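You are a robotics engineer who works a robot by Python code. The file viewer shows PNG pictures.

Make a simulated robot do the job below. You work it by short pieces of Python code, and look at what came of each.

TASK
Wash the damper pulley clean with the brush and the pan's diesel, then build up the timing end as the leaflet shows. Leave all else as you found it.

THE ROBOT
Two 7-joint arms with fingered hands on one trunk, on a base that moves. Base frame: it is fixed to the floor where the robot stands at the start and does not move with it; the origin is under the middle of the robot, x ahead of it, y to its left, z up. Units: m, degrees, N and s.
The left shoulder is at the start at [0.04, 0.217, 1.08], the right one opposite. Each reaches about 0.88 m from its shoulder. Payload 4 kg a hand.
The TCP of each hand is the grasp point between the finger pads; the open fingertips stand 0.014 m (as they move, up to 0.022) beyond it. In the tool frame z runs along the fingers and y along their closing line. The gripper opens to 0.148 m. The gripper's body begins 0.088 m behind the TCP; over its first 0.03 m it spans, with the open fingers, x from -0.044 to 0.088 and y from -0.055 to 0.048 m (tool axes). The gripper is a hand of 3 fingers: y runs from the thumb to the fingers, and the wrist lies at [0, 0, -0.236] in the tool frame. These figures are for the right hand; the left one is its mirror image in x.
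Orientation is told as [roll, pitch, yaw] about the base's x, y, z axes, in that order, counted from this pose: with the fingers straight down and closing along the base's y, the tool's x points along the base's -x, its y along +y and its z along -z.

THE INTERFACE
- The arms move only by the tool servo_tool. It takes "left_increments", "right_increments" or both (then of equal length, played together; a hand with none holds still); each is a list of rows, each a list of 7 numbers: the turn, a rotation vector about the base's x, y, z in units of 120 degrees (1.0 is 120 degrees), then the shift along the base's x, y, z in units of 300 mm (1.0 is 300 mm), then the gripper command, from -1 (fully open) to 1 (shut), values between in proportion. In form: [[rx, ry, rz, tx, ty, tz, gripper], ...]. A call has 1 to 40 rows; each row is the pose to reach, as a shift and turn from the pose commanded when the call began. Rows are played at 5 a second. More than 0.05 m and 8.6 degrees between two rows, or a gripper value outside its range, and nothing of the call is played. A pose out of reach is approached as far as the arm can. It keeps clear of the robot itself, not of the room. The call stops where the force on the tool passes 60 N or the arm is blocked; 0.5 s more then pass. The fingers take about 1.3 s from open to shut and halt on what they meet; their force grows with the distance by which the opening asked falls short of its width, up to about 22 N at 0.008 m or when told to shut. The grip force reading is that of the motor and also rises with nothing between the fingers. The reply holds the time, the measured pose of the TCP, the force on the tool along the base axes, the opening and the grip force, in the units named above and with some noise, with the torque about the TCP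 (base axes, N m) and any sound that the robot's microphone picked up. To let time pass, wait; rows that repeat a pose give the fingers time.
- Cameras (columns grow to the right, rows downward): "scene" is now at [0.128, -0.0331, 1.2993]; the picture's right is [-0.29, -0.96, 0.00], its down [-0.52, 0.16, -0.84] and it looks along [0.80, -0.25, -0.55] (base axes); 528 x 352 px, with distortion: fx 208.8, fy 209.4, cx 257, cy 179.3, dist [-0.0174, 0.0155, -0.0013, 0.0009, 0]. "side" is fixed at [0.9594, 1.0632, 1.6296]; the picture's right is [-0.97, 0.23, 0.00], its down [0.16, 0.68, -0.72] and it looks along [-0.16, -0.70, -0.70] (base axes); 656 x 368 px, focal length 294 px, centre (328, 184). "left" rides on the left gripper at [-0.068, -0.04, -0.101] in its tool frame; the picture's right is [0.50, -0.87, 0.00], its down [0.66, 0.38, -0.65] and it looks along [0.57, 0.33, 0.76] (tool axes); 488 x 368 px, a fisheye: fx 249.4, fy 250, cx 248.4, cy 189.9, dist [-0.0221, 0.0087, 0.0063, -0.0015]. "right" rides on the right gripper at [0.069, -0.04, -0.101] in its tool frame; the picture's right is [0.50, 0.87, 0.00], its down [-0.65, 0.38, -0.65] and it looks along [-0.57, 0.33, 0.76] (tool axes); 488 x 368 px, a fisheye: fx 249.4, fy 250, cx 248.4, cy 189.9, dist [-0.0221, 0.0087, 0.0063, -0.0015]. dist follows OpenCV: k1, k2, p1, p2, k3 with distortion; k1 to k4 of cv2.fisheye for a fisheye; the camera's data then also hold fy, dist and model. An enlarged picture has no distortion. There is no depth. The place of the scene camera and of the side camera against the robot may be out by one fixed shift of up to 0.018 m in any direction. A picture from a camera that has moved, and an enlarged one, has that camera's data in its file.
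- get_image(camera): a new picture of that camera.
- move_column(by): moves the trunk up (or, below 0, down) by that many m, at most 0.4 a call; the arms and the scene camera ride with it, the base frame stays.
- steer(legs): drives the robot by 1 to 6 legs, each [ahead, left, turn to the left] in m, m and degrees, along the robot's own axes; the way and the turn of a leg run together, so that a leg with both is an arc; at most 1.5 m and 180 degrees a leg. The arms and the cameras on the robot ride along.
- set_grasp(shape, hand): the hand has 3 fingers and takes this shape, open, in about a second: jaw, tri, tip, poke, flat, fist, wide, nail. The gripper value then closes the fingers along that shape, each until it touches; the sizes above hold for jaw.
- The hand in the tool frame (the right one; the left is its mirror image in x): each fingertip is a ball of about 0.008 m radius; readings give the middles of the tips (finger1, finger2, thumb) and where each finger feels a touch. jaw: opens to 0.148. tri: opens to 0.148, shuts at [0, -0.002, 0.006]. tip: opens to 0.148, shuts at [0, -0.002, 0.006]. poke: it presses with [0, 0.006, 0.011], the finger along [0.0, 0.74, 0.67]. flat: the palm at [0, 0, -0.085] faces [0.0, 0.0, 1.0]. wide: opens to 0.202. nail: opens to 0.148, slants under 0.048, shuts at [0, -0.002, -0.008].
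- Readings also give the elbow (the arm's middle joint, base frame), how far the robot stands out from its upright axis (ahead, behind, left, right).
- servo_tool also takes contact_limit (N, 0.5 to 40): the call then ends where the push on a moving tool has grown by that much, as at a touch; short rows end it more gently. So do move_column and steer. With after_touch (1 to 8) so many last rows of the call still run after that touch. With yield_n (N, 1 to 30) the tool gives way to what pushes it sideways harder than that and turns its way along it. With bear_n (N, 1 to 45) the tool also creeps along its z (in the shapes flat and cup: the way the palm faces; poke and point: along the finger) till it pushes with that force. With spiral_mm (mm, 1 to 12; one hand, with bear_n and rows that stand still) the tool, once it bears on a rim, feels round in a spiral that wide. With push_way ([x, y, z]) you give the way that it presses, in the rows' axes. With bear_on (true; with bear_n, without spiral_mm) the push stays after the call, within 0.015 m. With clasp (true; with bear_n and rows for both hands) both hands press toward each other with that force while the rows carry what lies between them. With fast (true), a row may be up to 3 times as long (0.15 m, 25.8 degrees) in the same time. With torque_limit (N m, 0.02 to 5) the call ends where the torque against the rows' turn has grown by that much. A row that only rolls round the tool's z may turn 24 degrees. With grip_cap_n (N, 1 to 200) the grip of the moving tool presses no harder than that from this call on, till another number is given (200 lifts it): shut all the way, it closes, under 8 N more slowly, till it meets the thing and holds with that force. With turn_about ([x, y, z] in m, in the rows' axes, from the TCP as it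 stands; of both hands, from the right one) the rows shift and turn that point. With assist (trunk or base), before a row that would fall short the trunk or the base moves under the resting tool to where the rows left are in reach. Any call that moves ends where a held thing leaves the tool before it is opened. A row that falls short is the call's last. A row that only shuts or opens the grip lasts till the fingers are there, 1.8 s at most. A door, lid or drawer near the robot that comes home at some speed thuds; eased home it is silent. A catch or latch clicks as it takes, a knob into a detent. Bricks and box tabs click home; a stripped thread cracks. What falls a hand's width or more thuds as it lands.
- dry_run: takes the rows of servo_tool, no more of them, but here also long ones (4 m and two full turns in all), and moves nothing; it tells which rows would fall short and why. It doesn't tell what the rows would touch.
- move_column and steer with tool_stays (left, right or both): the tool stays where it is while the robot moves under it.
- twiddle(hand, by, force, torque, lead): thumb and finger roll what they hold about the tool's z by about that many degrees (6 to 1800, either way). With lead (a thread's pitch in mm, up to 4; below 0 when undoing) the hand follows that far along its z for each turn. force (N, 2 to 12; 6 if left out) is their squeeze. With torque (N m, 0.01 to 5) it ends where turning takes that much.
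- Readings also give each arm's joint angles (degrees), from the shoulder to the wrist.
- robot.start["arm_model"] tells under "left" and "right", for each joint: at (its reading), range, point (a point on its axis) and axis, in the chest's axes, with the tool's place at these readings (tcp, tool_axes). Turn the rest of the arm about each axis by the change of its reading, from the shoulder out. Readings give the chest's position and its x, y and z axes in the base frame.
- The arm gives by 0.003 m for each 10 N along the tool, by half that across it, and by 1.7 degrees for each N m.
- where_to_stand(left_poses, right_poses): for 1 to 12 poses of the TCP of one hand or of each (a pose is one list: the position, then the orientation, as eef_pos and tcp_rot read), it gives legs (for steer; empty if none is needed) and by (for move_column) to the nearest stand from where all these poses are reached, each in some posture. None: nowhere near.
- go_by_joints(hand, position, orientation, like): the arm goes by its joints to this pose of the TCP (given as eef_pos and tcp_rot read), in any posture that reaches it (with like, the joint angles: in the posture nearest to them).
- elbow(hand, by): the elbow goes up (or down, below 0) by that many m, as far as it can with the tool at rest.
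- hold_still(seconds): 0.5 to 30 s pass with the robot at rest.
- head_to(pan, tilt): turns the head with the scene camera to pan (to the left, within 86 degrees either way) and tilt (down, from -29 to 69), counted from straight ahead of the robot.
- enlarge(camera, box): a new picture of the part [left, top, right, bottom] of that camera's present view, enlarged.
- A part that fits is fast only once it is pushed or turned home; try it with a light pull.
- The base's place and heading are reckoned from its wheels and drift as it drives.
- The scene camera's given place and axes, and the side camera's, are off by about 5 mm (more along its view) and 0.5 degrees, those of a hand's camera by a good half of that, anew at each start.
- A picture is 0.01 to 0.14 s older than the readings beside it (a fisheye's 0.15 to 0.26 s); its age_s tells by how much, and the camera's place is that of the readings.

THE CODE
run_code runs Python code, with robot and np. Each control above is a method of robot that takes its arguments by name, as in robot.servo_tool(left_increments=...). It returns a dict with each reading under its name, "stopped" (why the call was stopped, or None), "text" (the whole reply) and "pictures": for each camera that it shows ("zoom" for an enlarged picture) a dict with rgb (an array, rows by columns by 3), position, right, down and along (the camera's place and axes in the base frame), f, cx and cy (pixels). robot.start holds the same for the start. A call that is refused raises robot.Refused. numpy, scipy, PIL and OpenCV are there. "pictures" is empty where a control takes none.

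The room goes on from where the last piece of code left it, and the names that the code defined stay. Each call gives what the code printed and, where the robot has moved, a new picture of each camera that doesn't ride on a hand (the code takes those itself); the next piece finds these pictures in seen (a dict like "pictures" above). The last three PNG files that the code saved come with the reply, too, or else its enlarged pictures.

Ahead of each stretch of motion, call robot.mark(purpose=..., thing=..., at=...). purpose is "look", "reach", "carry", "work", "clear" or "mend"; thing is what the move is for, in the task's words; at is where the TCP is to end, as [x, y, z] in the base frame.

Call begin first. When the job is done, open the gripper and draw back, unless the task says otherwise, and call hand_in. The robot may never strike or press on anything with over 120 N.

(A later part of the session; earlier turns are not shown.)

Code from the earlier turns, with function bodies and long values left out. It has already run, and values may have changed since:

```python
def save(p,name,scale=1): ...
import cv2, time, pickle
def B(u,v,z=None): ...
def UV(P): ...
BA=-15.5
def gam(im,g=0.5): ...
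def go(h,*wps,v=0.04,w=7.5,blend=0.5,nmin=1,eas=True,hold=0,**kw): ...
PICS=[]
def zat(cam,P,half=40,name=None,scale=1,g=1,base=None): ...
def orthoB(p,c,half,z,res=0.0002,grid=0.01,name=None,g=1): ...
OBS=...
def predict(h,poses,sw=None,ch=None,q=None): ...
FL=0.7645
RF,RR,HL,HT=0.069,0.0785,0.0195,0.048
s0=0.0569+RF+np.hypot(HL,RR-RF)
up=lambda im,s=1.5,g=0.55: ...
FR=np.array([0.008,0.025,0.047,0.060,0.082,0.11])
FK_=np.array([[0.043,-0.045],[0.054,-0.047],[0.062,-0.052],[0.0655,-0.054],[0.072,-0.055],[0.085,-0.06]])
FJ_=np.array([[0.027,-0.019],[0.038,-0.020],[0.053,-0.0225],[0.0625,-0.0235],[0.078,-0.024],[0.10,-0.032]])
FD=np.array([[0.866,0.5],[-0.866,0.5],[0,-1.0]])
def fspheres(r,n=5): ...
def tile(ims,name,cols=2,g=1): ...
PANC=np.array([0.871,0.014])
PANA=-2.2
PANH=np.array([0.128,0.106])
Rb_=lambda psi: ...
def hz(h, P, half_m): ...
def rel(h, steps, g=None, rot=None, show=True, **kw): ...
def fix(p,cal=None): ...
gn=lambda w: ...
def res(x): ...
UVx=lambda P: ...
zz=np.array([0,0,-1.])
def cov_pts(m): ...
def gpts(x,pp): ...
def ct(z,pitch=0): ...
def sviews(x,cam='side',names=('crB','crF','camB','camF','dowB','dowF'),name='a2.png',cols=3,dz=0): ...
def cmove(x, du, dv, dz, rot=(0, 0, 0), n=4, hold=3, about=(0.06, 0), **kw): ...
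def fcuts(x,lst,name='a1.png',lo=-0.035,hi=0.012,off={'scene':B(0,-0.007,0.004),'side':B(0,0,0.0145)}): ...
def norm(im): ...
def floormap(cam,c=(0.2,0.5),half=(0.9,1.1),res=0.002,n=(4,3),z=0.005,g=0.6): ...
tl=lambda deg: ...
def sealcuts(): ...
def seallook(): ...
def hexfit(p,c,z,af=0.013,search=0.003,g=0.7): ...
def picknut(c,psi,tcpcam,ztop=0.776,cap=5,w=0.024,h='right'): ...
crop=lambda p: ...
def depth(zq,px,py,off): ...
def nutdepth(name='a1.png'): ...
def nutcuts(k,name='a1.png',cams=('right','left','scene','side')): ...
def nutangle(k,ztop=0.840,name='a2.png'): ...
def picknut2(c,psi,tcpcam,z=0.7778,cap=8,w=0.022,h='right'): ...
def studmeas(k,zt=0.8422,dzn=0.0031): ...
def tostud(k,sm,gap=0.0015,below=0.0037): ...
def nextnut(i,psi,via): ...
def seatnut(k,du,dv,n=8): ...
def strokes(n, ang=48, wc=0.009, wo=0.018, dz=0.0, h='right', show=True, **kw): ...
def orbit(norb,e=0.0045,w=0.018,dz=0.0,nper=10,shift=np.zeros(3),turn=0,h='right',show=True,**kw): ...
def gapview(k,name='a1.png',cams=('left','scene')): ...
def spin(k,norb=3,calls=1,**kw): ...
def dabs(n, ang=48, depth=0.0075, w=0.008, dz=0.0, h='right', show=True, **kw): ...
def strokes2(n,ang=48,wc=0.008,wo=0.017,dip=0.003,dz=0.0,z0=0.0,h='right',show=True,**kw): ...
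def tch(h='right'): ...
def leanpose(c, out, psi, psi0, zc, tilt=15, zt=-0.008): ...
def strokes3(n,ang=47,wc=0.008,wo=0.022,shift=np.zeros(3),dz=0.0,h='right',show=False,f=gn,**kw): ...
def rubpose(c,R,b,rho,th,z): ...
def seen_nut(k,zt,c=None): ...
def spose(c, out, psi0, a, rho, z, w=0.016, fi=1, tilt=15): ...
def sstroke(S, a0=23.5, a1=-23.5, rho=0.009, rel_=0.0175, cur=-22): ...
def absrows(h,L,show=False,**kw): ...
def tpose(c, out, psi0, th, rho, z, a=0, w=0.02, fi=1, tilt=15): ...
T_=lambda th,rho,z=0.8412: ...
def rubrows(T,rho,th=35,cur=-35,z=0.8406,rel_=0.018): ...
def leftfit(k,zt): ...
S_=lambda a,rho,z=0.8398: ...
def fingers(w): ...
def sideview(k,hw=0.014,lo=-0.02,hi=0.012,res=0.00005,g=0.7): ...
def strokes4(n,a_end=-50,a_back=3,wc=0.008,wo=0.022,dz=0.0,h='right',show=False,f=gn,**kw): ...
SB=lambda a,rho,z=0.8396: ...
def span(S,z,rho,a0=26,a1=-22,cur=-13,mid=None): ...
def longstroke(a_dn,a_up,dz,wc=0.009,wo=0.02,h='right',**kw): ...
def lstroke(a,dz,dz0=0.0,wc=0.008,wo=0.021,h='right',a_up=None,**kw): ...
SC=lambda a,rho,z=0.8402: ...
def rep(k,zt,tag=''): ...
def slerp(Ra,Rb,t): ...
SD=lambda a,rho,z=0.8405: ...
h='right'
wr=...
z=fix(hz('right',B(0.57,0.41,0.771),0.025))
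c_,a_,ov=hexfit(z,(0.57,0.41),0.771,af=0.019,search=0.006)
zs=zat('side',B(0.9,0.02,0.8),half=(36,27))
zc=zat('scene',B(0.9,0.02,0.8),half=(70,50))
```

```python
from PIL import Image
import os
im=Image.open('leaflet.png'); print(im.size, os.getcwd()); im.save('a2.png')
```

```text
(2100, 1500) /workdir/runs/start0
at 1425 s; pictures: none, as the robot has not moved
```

View /workdir/runs/start0/leaflet.png

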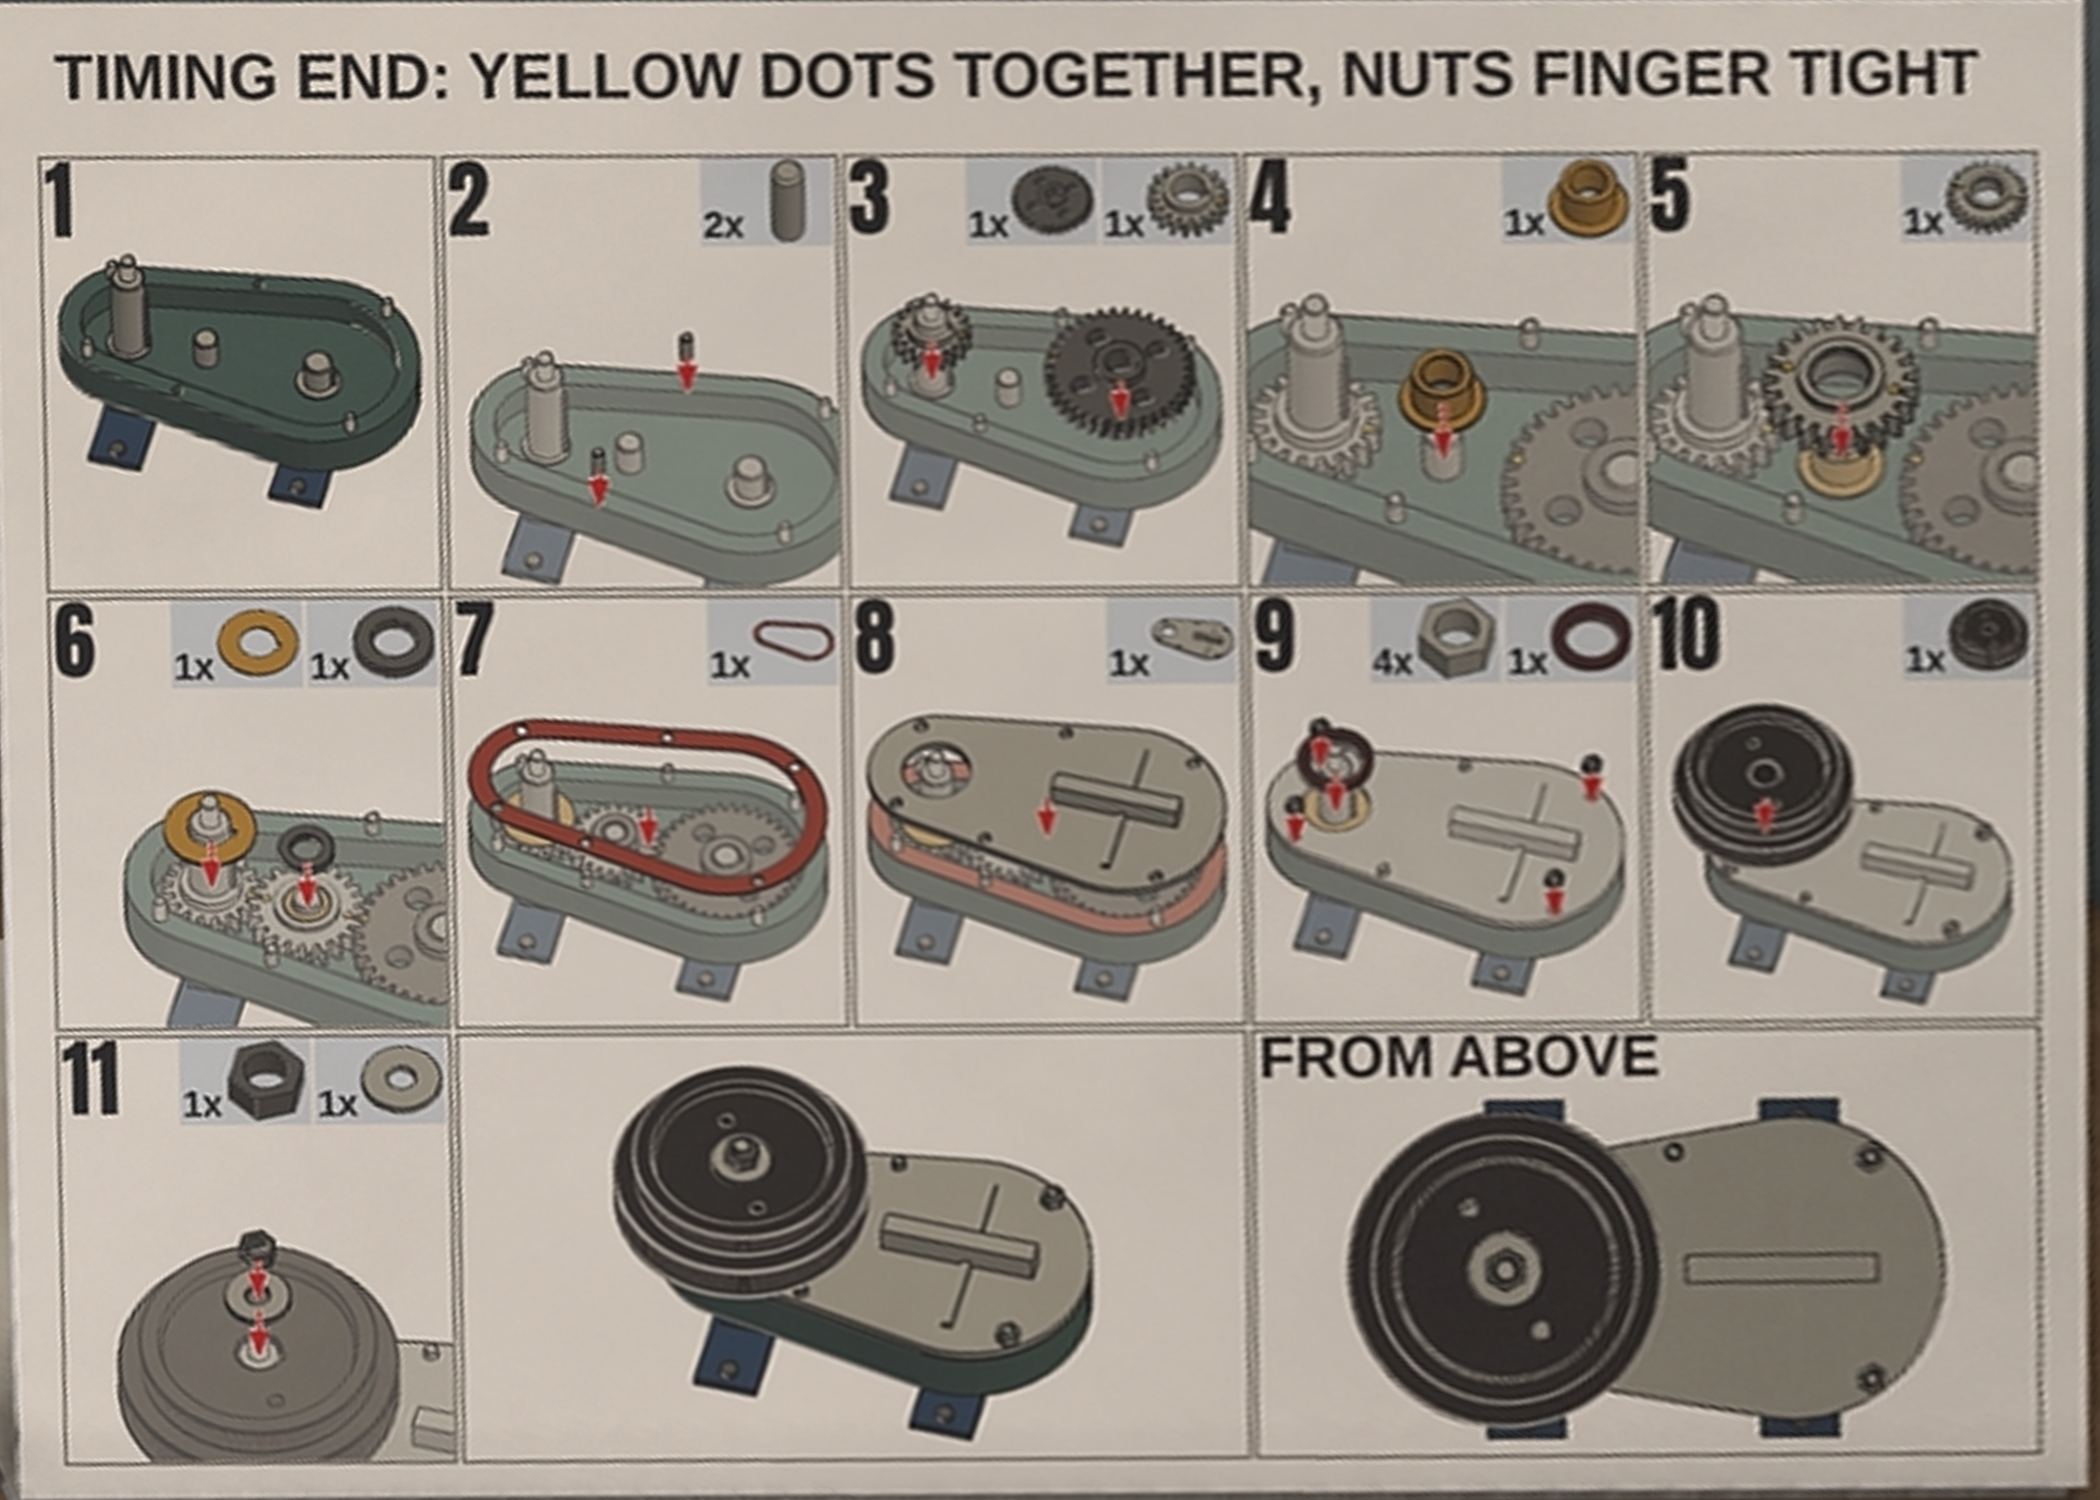

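```python
print(RR,RF,HL,FL,s0,PANC,PANA,PANH,BA)
import glob
fs=sorted(glob.glob('*.png'),key=os.path.getmtime); print(len(fs)); print([f for f in fs if not f[0].isdigit()])
print(len(PICS),[ (i,p.get('hand')) for i,p in enumerate(PICS)][:60])
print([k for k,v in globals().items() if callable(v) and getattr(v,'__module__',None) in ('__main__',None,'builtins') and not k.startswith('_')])
```

```text
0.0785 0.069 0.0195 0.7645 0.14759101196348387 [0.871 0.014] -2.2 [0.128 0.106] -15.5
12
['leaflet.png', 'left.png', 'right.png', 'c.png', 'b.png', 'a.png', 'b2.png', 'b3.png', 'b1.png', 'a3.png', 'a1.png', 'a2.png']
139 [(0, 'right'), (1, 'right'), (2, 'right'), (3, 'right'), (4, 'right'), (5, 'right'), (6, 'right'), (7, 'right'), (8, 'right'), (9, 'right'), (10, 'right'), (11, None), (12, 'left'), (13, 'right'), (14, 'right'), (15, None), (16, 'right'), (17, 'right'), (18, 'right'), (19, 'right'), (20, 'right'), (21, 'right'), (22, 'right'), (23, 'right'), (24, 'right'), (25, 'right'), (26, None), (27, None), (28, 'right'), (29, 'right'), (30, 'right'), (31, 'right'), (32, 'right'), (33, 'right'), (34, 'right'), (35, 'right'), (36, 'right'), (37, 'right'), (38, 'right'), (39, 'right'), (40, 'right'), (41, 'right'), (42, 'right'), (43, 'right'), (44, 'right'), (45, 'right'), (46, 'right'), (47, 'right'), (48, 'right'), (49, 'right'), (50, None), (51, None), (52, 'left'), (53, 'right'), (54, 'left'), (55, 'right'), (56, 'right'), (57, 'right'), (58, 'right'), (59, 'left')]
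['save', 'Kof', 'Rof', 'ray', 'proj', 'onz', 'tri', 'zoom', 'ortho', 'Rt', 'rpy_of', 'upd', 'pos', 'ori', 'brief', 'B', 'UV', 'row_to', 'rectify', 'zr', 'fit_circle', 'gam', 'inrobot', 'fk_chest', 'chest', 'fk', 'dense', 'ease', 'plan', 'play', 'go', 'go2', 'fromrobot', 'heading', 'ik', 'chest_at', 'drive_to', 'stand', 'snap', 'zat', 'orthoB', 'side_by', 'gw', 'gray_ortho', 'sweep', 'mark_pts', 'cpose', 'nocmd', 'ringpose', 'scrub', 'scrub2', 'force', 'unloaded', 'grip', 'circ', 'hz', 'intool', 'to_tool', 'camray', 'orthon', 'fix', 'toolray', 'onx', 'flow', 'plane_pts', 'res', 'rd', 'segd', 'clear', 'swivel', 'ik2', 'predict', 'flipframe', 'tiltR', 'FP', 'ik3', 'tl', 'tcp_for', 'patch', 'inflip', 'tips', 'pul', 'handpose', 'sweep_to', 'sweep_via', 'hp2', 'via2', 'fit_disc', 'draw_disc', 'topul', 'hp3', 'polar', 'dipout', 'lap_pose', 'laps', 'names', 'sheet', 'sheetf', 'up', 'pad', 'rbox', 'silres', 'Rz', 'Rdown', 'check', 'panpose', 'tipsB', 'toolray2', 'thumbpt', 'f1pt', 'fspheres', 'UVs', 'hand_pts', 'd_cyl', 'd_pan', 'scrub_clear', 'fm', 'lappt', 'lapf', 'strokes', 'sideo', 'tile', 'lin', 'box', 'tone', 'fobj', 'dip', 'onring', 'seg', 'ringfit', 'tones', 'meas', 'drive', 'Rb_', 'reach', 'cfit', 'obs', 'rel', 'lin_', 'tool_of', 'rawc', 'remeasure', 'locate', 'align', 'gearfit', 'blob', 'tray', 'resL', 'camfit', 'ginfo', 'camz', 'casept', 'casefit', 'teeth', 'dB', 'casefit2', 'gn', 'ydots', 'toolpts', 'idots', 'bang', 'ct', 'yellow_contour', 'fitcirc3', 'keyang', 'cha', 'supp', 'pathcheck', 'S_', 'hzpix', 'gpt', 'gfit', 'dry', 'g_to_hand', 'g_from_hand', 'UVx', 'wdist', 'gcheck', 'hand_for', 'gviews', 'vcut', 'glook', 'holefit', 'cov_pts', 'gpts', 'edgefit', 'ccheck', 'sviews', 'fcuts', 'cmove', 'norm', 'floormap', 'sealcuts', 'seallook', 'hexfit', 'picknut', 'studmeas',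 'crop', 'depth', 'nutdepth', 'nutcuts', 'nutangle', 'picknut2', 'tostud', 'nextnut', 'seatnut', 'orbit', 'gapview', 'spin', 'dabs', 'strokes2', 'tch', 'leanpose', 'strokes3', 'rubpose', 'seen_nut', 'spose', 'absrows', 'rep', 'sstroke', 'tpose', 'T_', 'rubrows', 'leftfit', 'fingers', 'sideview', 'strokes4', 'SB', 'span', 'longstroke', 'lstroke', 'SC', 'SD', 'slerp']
at 1425 s; pictures: none, as the robot has not moved
```

```python
import linecache
cells={}
for i in range(1,460):
    ls=linecache.getlines('code%d'%i)
    if ls: cells[i]=''.join(ls)
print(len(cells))
hit=[i for i,s in cells.items() if any(k in s for k in('tiltR','hp2(','via2(','hp3(','sweep_via','handpose'))]
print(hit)
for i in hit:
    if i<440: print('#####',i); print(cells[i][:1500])
```

```text
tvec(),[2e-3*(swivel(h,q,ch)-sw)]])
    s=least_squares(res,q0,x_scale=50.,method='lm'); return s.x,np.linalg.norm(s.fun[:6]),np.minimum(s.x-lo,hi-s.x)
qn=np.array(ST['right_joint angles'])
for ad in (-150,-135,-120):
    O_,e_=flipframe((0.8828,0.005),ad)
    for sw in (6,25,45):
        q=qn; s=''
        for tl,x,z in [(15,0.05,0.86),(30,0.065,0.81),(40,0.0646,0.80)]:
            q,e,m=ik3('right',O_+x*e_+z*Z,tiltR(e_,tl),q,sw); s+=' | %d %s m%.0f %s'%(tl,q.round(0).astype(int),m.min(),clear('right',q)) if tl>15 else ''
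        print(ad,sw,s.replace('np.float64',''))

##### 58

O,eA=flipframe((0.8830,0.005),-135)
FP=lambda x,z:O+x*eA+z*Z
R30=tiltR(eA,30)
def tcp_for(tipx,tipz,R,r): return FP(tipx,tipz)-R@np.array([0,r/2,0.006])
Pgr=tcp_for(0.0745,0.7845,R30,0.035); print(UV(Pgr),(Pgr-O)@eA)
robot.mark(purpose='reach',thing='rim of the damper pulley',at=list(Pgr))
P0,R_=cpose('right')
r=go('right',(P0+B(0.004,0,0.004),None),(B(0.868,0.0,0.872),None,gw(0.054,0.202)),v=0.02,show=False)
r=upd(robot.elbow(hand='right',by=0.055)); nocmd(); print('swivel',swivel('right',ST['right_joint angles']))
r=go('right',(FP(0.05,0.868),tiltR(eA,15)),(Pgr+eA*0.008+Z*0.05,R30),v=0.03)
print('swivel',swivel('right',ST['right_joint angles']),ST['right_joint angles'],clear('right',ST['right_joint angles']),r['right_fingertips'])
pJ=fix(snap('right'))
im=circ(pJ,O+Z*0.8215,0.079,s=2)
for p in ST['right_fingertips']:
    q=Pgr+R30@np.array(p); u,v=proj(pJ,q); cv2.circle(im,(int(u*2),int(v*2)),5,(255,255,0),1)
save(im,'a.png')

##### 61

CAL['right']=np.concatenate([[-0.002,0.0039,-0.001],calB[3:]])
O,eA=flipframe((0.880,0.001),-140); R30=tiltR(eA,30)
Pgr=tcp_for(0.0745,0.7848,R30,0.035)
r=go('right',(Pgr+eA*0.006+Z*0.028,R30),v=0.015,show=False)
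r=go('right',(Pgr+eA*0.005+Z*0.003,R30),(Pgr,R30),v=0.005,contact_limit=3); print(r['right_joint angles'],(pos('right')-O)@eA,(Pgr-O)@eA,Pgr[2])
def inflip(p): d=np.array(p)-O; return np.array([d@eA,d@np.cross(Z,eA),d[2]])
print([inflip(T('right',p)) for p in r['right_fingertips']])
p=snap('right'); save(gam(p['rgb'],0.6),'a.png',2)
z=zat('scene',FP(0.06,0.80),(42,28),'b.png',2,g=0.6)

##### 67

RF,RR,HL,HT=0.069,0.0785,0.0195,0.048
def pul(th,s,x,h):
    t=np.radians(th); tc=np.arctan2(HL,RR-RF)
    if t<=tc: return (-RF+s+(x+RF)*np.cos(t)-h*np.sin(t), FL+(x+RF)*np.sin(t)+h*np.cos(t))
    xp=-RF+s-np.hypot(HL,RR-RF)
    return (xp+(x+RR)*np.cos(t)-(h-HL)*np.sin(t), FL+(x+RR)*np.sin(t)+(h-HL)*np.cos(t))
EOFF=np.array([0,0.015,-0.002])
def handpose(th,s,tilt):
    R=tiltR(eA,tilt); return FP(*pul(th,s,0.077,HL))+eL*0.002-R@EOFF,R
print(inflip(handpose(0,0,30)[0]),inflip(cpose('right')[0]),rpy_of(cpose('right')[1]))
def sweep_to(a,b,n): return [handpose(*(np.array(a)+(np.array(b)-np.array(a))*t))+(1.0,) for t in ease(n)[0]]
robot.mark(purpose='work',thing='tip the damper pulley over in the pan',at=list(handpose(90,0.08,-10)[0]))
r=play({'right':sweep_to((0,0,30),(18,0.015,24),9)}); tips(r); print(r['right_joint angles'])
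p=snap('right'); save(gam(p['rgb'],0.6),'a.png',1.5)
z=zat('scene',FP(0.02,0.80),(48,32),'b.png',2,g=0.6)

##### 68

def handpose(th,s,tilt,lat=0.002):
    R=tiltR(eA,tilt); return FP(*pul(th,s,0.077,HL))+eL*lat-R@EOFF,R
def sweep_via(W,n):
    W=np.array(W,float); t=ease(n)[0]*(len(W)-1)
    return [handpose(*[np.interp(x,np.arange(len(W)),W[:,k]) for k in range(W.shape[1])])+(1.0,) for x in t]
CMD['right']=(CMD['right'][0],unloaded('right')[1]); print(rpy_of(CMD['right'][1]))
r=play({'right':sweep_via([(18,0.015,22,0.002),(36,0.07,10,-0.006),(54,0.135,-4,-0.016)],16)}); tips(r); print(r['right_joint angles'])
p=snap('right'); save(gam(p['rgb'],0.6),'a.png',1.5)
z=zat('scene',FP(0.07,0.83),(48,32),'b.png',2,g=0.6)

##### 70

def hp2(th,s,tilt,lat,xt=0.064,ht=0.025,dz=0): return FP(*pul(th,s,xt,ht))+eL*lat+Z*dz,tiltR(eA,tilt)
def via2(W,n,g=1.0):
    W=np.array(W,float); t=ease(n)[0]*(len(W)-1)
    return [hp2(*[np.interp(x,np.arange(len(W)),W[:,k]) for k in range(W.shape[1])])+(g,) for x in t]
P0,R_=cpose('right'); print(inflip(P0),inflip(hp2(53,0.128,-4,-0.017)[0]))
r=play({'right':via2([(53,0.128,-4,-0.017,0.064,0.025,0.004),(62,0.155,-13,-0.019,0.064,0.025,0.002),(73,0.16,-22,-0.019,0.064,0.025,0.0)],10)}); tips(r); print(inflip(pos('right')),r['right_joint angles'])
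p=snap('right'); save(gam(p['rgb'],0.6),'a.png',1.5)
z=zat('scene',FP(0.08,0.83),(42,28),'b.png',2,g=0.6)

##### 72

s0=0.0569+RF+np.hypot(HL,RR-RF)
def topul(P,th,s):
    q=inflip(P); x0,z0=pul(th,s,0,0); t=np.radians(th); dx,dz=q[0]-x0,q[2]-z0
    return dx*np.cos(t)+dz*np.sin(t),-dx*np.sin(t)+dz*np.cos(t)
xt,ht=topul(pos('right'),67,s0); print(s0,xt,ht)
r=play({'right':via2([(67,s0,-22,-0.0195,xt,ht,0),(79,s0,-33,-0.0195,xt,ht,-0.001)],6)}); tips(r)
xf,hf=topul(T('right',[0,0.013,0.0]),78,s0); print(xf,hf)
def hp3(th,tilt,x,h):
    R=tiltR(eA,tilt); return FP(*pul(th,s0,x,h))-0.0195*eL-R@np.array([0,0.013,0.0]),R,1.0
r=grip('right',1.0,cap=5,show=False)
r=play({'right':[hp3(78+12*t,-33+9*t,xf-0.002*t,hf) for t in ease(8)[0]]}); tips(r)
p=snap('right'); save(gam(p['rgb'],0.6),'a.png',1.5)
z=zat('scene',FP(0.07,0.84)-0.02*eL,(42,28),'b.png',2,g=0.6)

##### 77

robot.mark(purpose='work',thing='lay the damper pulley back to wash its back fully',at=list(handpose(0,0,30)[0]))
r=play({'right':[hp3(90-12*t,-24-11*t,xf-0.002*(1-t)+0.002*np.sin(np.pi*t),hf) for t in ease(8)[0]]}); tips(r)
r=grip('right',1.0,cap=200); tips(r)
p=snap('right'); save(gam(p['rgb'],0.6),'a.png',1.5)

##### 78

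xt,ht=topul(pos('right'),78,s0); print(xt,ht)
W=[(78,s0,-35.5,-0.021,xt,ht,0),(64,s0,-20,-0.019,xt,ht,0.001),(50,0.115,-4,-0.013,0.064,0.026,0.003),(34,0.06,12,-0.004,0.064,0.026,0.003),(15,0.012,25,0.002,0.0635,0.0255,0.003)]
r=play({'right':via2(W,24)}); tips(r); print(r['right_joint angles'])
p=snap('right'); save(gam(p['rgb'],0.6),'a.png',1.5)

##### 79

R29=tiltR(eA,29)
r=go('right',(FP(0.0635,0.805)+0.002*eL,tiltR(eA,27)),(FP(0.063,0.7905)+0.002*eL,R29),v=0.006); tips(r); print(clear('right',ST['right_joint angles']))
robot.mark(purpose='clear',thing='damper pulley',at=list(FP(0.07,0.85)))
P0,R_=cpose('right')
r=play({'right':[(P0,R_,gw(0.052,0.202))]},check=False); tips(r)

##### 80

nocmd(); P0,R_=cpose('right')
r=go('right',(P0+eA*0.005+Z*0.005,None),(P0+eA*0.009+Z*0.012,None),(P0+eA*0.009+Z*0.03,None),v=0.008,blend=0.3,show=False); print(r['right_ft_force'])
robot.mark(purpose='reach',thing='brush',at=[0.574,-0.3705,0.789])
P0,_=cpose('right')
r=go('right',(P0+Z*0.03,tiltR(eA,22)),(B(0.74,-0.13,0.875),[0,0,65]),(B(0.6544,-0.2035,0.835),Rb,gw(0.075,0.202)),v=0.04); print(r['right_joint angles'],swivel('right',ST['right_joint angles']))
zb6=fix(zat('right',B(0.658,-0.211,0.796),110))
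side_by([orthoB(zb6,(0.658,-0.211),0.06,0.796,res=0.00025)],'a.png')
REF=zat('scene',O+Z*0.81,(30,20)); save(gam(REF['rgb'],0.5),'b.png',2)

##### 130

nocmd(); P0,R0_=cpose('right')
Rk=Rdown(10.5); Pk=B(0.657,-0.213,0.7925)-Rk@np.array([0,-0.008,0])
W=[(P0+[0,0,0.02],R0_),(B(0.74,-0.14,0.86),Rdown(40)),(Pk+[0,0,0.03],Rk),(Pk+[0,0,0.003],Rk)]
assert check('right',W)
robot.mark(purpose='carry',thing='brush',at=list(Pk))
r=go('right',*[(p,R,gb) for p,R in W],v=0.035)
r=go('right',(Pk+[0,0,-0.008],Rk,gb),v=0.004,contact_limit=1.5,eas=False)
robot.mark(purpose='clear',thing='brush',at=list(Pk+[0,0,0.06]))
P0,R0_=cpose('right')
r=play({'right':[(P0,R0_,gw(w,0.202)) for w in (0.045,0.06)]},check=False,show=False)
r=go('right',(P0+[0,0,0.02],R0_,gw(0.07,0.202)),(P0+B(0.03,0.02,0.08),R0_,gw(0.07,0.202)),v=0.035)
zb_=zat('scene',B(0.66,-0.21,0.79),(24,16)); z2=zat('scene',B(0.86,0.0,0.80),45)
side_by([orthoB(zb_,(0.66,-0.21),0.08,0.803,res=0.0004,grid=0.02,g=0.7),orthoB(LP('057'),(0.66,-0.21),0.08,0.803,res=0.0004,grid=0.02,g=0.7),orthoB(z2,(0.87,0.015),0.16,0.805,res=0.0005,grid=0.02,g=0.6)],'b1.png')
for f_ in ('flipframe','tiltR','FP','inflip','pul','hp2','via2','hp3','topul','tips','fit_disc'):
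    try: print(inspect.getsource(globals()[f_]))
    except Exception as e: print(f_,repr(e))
at 1425 s; pictures: none, as the robot has not moved
```

```python
for i,p in enumerate(PICS[:50]):
    if p.get('hand')=='right' and 'tcp' in p:
        R=p['Rt']; print(i,UV(p['tcp']),'tilt %.0f'%np.degrees(np.arccos(-R[2,2])),UVx(R[:,2]).round(2))
```

```text
0 [ 0.6517 -0.2154  1.0074] tilt 0 [-0. -0. -1.]
1 [ 0.6499 -0.2069  0.85  ] tilt 0 [-0. -0. -1.]
2 [ 0.652  -0.2037  0.8007] tilt 0 [ 0.  0. -1.]
3 [ 0.7605 -0.058   0.8618] tilt 0 [-0. -0. -1.]
4 [0.8722 0.0665 0.8575] tilt 0 [-0.  0. -1.]
5 [0.8382 0.0582 0.8452] tilt 1 [-0.01 -0.01 -1.  ]
6 [ 0.8939 -0.0054  0.8534] tilt 0 [ 0.  0. -1.]
7 [ 0.8892 -0.0042  0.8721] tilt 0 [ 0. -0. -1.]
8 [ 0.8931 -0.0065  0.8073] tilt 0 [ 0.  0. -1.]
9 [ 0.8944 -0.0074  0.8102] tilt 0 [ 0.  0. -1.]
10 [ 0.8969 -0.0028  0.83  ] tilt 0 [ 0.  0. -1.]
13 [ 0.8954 -0.0044  0.8294] tilt 0 [ 0.  0. -1.]
14 [0.8657 0.0014 0.8406] tilt 0 [ 0.   -0.01 -1.  ]
16 [ 0.8333 -0.0452  0.8469] tilt 30 [ 0.36  0.36 -0.86]
17 [ 0.831  -0.0421  0.8008] tilt 30 [ 0.38  0.33 -0.86]
18 [ 0.8423 -0.0334  0.7894] tilt 32 [ 0.4   0.35 -0.85]
19 [ 0.8407 -0.0327  0.8253] tilt 21 [ 0.28  0.22 -0.93]
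20 [ 0.7861 -0.0553  0.8909] tilt 4 [-0.06 -0.04 -1.  ]
21 [ 0.7946 -0.0447  0.9004] tilt 23 [-0.29 -0.25 -0.92]
22 [ 0.8426 -0.0005  0.915 ] tilt 25 [-0.32 -0.27 -0.91]
23 [ 0.8183 -0.0239  0.905 ] tilt 36 [-0.45 -0.37 -0.81]
24 [ 0.8393 -0.0347  0.8216] tilt 24 [ 0.31  0.27 -0.91]
25 [0.8179 0.0092 0.8476] tilt 0 [ 0. -0. -1.]
28 [0.8636 0.0775 0.8103] tilt 2 [-0.04 -0.01 -1.  ]
29 [0.8636 0.0775 0.8103] tilt 2 [-0.04 -0.01 -1.  ]
30 [0.832  0.0533 0.8199] tilt 3 [-0.05 -0.01 -1.  ]
31 [ 0.6743 -0.1672  0.7846] tilt 14 [-0.12  0.2  -0.97]
32 [ 0.6733 -0.1669  0.7889] tilt 14 [-0.12  0.2  -0.97]
33 [ 0.8742 -0.0566  0.8426] tilt 0 [-0.    0.01 -1.  ]
34 [ 0.8496 -0.0821  0.7909] tilt 1 [ 0.01  0.01 -1.  ]
35 [ 0.8084 -0.1214  0.8545] tilt 0 [-0.  0. -1.]
36 [ 0.6743 -0.229   0.8491] tilt 0 [-0.  0. -1.]
37 [ 0.6801 -0.2224  0.7906] tilt 0 [-0.01  0.01 -1.  ]
38 [ 0.7886 -0.0479  0.8031] tilt 0 [ 0.01 -0.   -1.  ]
39 [ 0.8635 -0.0184  0.8391] tilt 0 [-0.01  0.   -1.  ]
40 [ 0.8831 -0.0431  0.8411] tilt 0 [ 0.01 -0.   -1.  ]
41 [0.9161 0.0282 0.8771] tilt 0 [ 0.    0.01 -1.  ]
42 [0.8902 0.0278 0.8741] tilt 0 [ 0.  0. -1.]
43 [ 0.6718 -0.1909  0.8458] tilt 0 [-0.    0.01 -1.  ]
44 [ 0.6703 -0.1871  0.7904] tilt 0 [-0.  0. -1.]
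45 [ 0.6704 -0.1872  0.7902] tilt 0 [-0.  0. -1.]
46 [ 0.7767 -0.0299  0.7944] tilt 0 [ 0.    0.01 -1.  ]
47 [ 0.8278 -0.0072  0.8385] tilt 1 [ 0.01  0.   -1.  ]
48 [ 0.8286 -0.0081  0.8385] tilt 0 [ 0.  0. -1.]
49 [ 0.8395 -0.0084  0.8374] tilt 0 [-0.   -0.01 -1.  ]
at 1425 s; pictures: none, as the robot has not moved
```

```python
tile([up(PICS[i]['rgb'],1.25,0.6) for i in (8,16,17,18,19,20)],'a1.png',3)
tile([up(PICS[i]['rgb'],1.25,0.6) for i in (21,22,23,24,41,42)],'a2.png',3)
```

```text
at 1425 s; pictures: a1.png, a2.png
```

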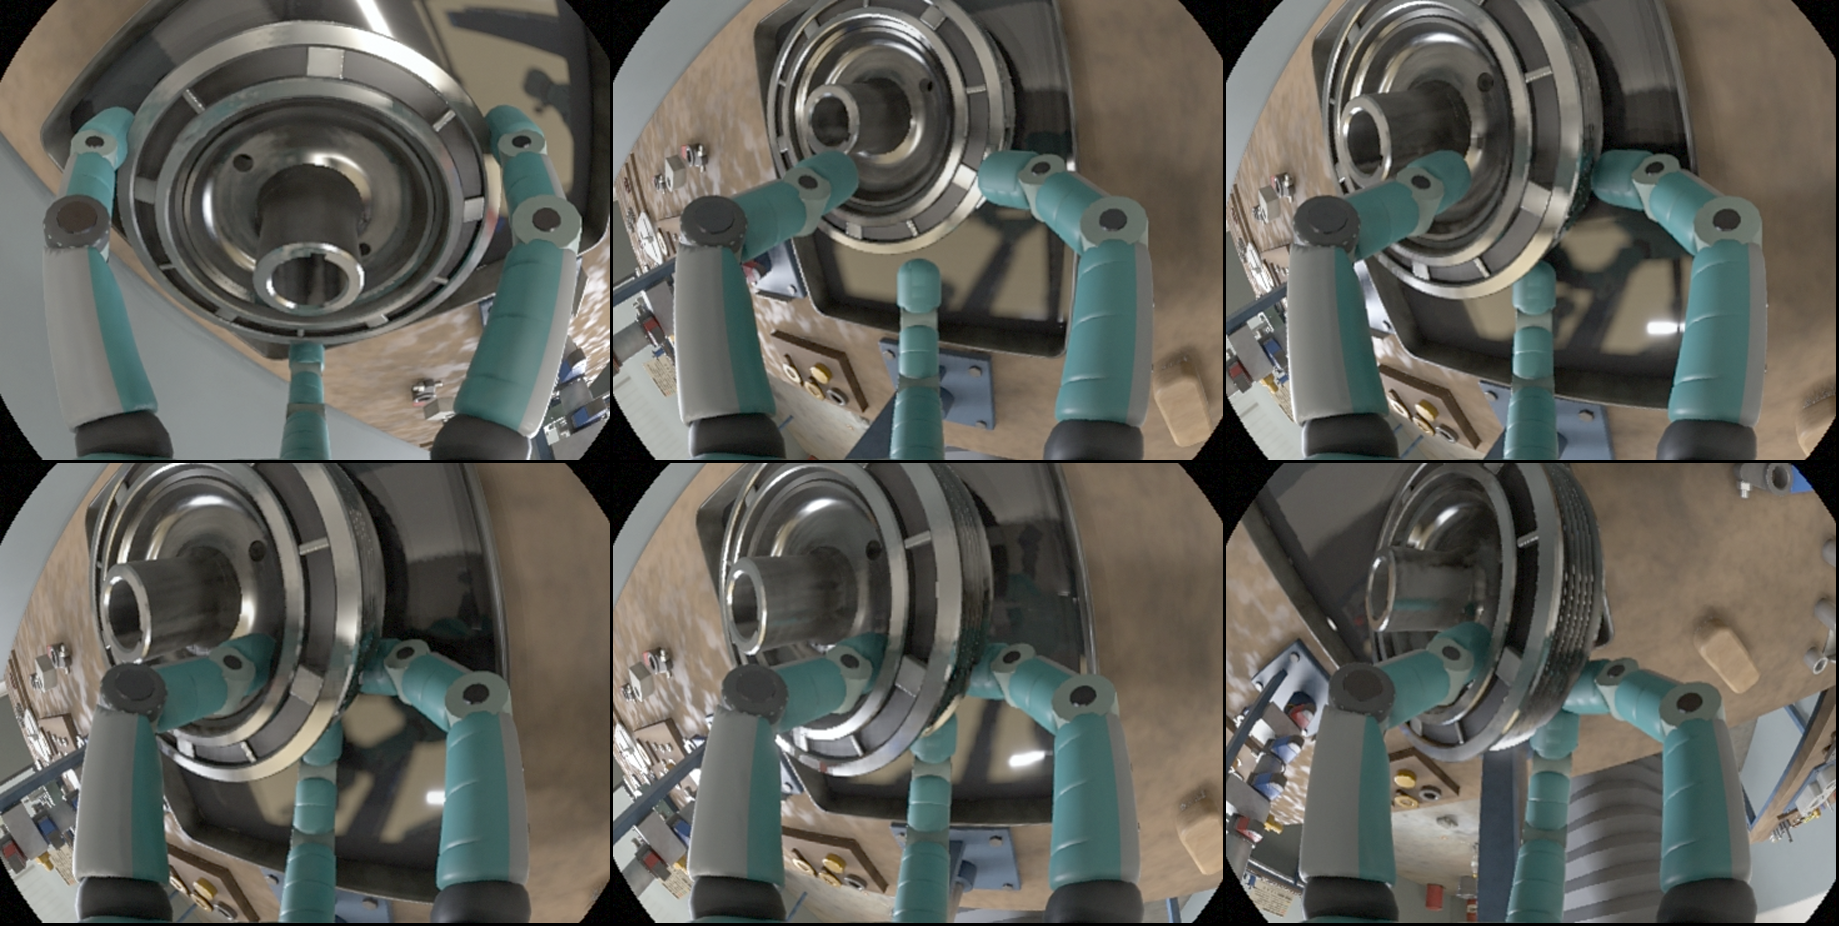

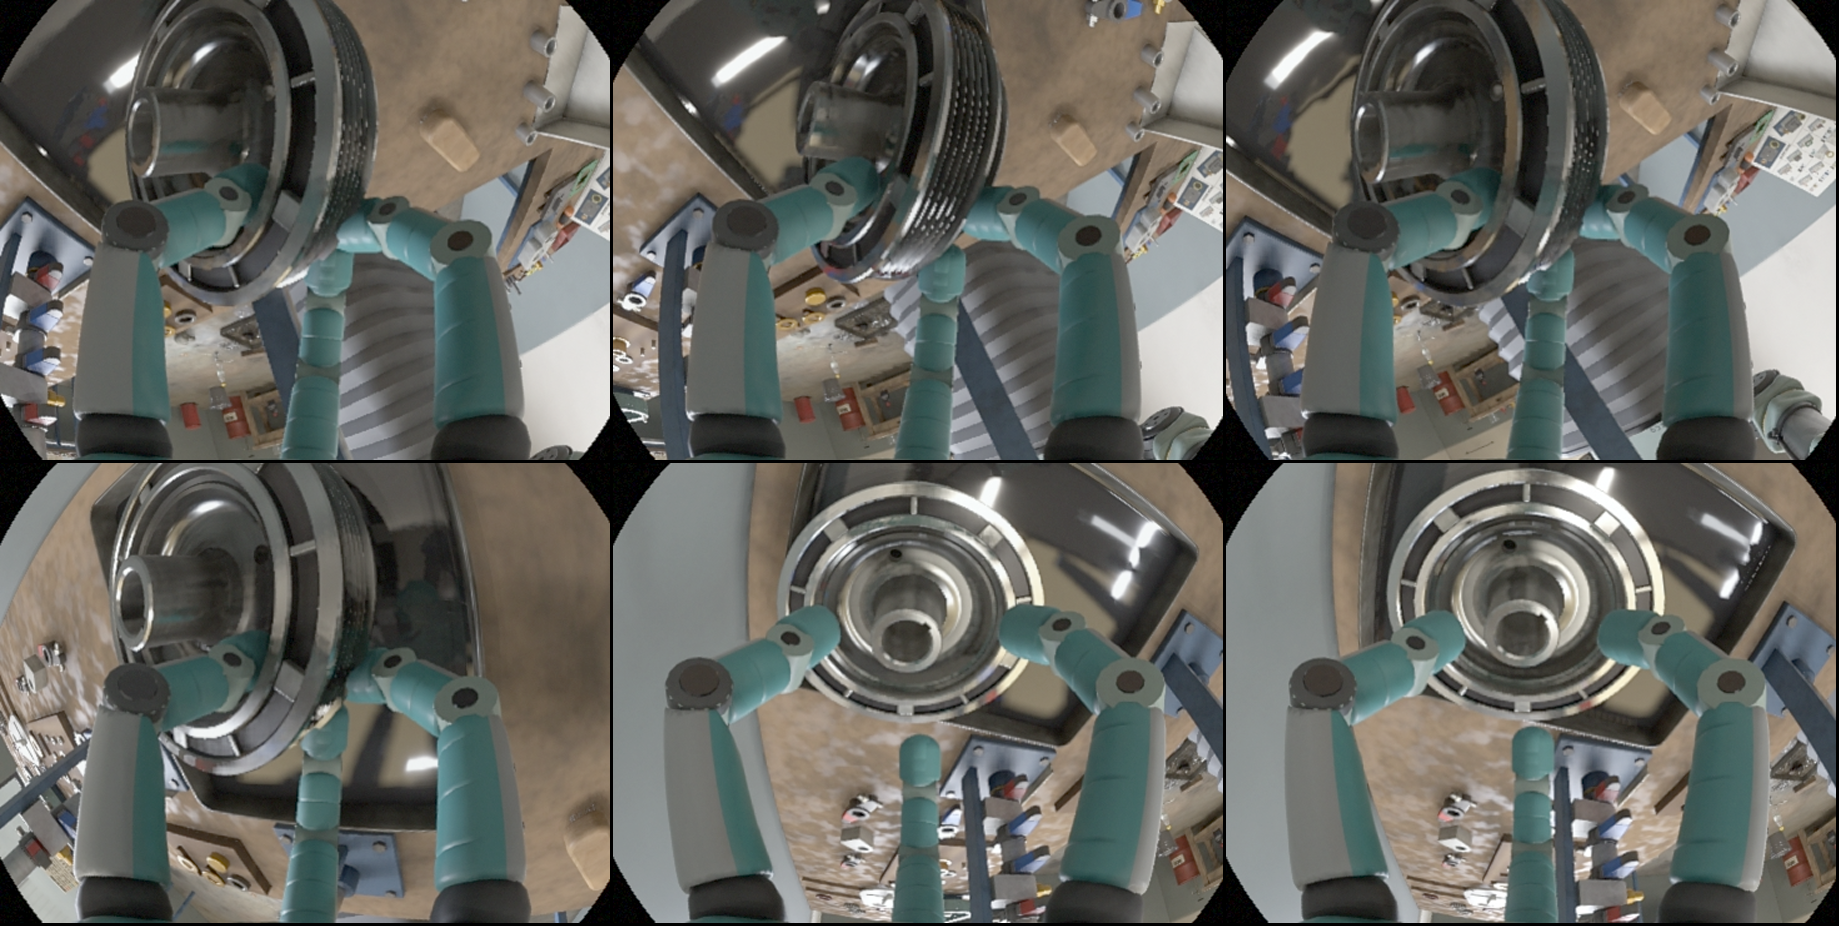

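```python
zs=zat('side',B(0.68,0.5,0.77),half=(75,56))
a=orthoB(zs,(0.72,0.48),(0.25,0.36),0.761+0.0145,res=0.0007,grid=0.05,g=0.7); save(a,'a1.png')
```

```text
at 1425 s; pictures: a1.png
```

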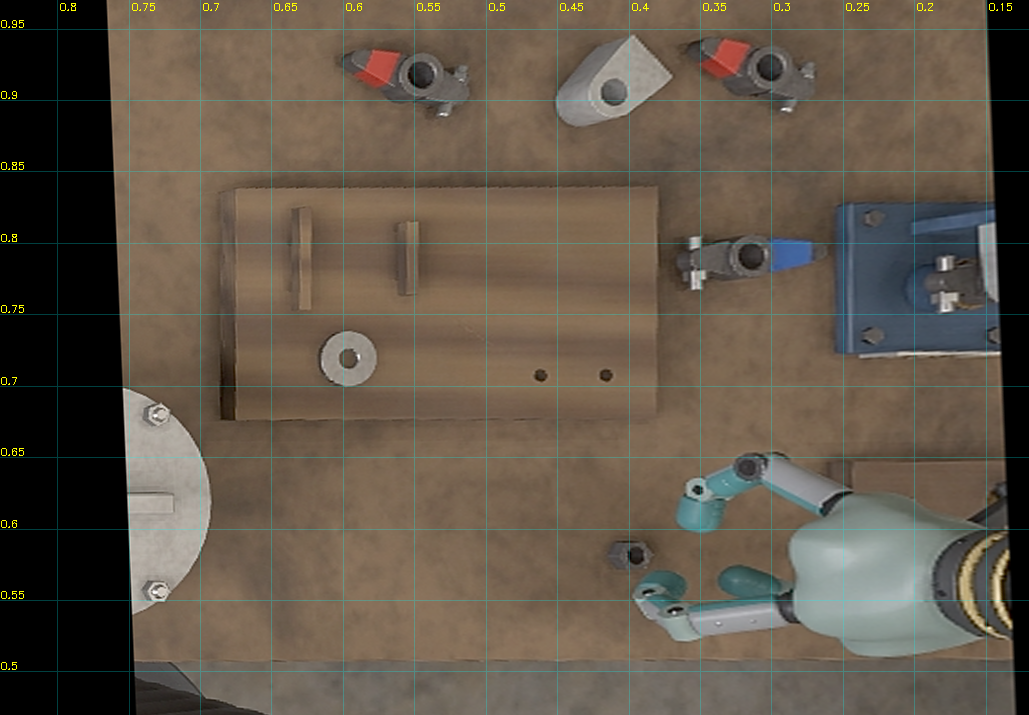

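```python
print(FR,FK_,FJ_,FD)
PROF=np.array([(0.013,0.010),(0.054,0.010),(0.054,0.0),(0.069,0.0),(0.069,0.0195),(0.0785,0.0195),(0.0785,0.048),(0.052,0.048),(0.052,0.022),(0.018,0.022),(0.018,0.070),(0.013,0.070)])
def d_prof(r,hh):
    P=np.stack([r,hh],-1); d=np.full(len(P),9.); ins=np.zeros(len(P),bool)
    for a,b in zip(PROF,np.roll(PROF,-1,0)):
        e=b-a; t=np.clip((P-a)@e/(e@e),0,1); d=np.minimum(d,np.linalg.norm(P-a-t[:,None]*e,axis=1))
        c=((a[1]>P[:,1])!=(b[1]>P[:,1]))&(P[:,0]<(b[0]-a[0])*(P[:,1]-a[1])/(b[1]-a[1]+1e-12)+a[0]); ins^=c
    return np.where(ins,-d,d)
def hand2d(x,z,tilt,r,thumb_in=True):
    # hand in the plane frame (x outward, y lateral, z up), leaned outward by tilt; thumb on the inner (upper) side or the outer (lower) side
    t=np.radians(tilt); zt=np.array([-np.sin(t),0,-np.cos(t)]); yt=np.array([np.cos(t),0,-np.sin(t)])*(1 if thumb_in else -1); R=np.stack([np.cross(yt,zt),yt,zt],1)
    S=fspheres(r); return np.array([x,0,z])+S[:,:3]@R.T,S[:,3],R
def draw2d(items,x0=-0.1,x1=0.2,z0=-0.02,z1=0.2,s=2200):
    im=np.full((int((z1-z0)*s),int((x1-x0)*s),3),255,np.uint8); f=lambda x,z:(int((x-x0)*s),int((z1-z)*s))
    cv2.line(im,f(x0,0),f(x1,0),(120,80,40),2)
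    for it in items:
        if it[0]=='pul':
            _,c,n=it; e=np.array([n[1],-n[0]])
            for sg in(1,-1): cv2.fillPoly(im,[np.array([f(*(np.array(c)+sg*r_*e+h_*np.array(n))) for r_,h_ in PROF])],(150,150,150))
        else:
            _,Q,rr=it
            for i,(q,r_) in enumerate(zip(Q,rr)): cv2.circle(im,f(q[0],q[2]),int(r_*s),(0,140,140) if i<30 else (220,60,60),1)
    return im
def closeon(x,z,tilt,c,n,thumb_in=True,r0=0.06):
    # close each digit from r0 till it touches; pulley front-face centre c (x,z), axis n (front->hub)
    rs=[r0]*3; out=[]
    for k in range(3):
        for r in np.arange(r0,0.008,-0.0005):
            rs_=list(rs); rs_[k]=r; Q,rr,_=hand2d(x,z,tilt,rs_,thumb_in); Q=Q[15*k:15*k+15]; rr=rr[15*k:15*k+15]
            D=Q-np.array([c[0],0,c[1]]); hh=D@np.array([n[0],0,n[1]]); rad=np.sqrt(np.maximum((D**2).sum(1)-hh**2,0)); d=d_prof(rad,hh)-rr
            if d.min()<0: break
        rs[k]=r; out.append((round(r,4),int(d.argmin()),round(rad[0],4),round(hh[0],4)))
    return rs,out
ims=[]
for tilt,x,z in ((30,0.066,0.030),(45,0.064,0.030),(55,0.064,0.030)):
    c,n=(0,0.070),(0,-1)
    rs,o=closeon(x,z,tilt,c,n); print(tilt,o); Q,rr,_=hand2d(x,z,tilt,rs); ims.append(draw2d([('pul',c,n),('h',Q,rr)],x0=-0.02,x1=0.2,z1=0.16))
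rs,o=closeon(0.063,0.0255,30,(0,0),(0,1),r0=0.036); print('G1',o); Q,rr,_=hand2d(0.063,0.0255,30,rs); ims.append(draw2d([('pul',(0,0),(0,1)),('h',Q,rr)],x0=-0.02,x1=0.2,z1=0.16))
tile(ims,'a1.png',2)
```

```text
[0.008 0.025 0.047 0.06  0.082 0.11 ] [[ 0.043  -0.045 ]
 [ 0.054  -0.047 ]
 [ 0.062  -0.052 ]
 [ 0.0655 -0.054 ]
 [ 0.072  -0.055 ]
 [ 0.085  -0.06  ]] [[ 0.027  -0.019 ]
 [ 0.038  -0.02  ]
 [ 0.053  -0.0225]
 [ 0.0625 -0.0235]
 [ 0.078  -0.024 ]
 [ 0.1    -0.032 ]] [[ 0.866  0.5  ]
 [-0.866  0.5  ]
 [ 0.    -1.   ]]
30 [(np.float64(0.0365), 0, np.float64(0.0854), np.float64(0.0535)), (np.float64(0.0365), 0, np.float64(0.0854), np.float64(0.0535)), (np.float64(0.06), 1, np.float64(0.0115), np.float64(0.0143))]
45 [(np.float64(0.0395), 1, np.float64(0.0819), np.float64(0.0575)), (np.float64(0.0395), 1, np.float64(0.0819), np.float64(0.0575)), (np.float64(0.06), 0, np.float64(0.018), np.float64(0.0011))]
55 [(np.float64(0.039), 1, np.float64(0.0787), np.float64(0.0588)), (np.float64(0.039), 1, np.float64(0.0787), np.float64(0.0588)), (np.float64(0.051), 0, np.float64(0.0307), np.float64(0.0011))]
G1 [(np.float64(0.036), 1, np.float64(0.0822), np.float64(0.0122)), (np.float64(0.036), 1, np.float64(0.0822), np.float64(0.0122)), (np.float64(0.0215), 2, np.float64(0.0419), np.float64(0.0319))]
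at 1425 s; pictures: a1.png
```

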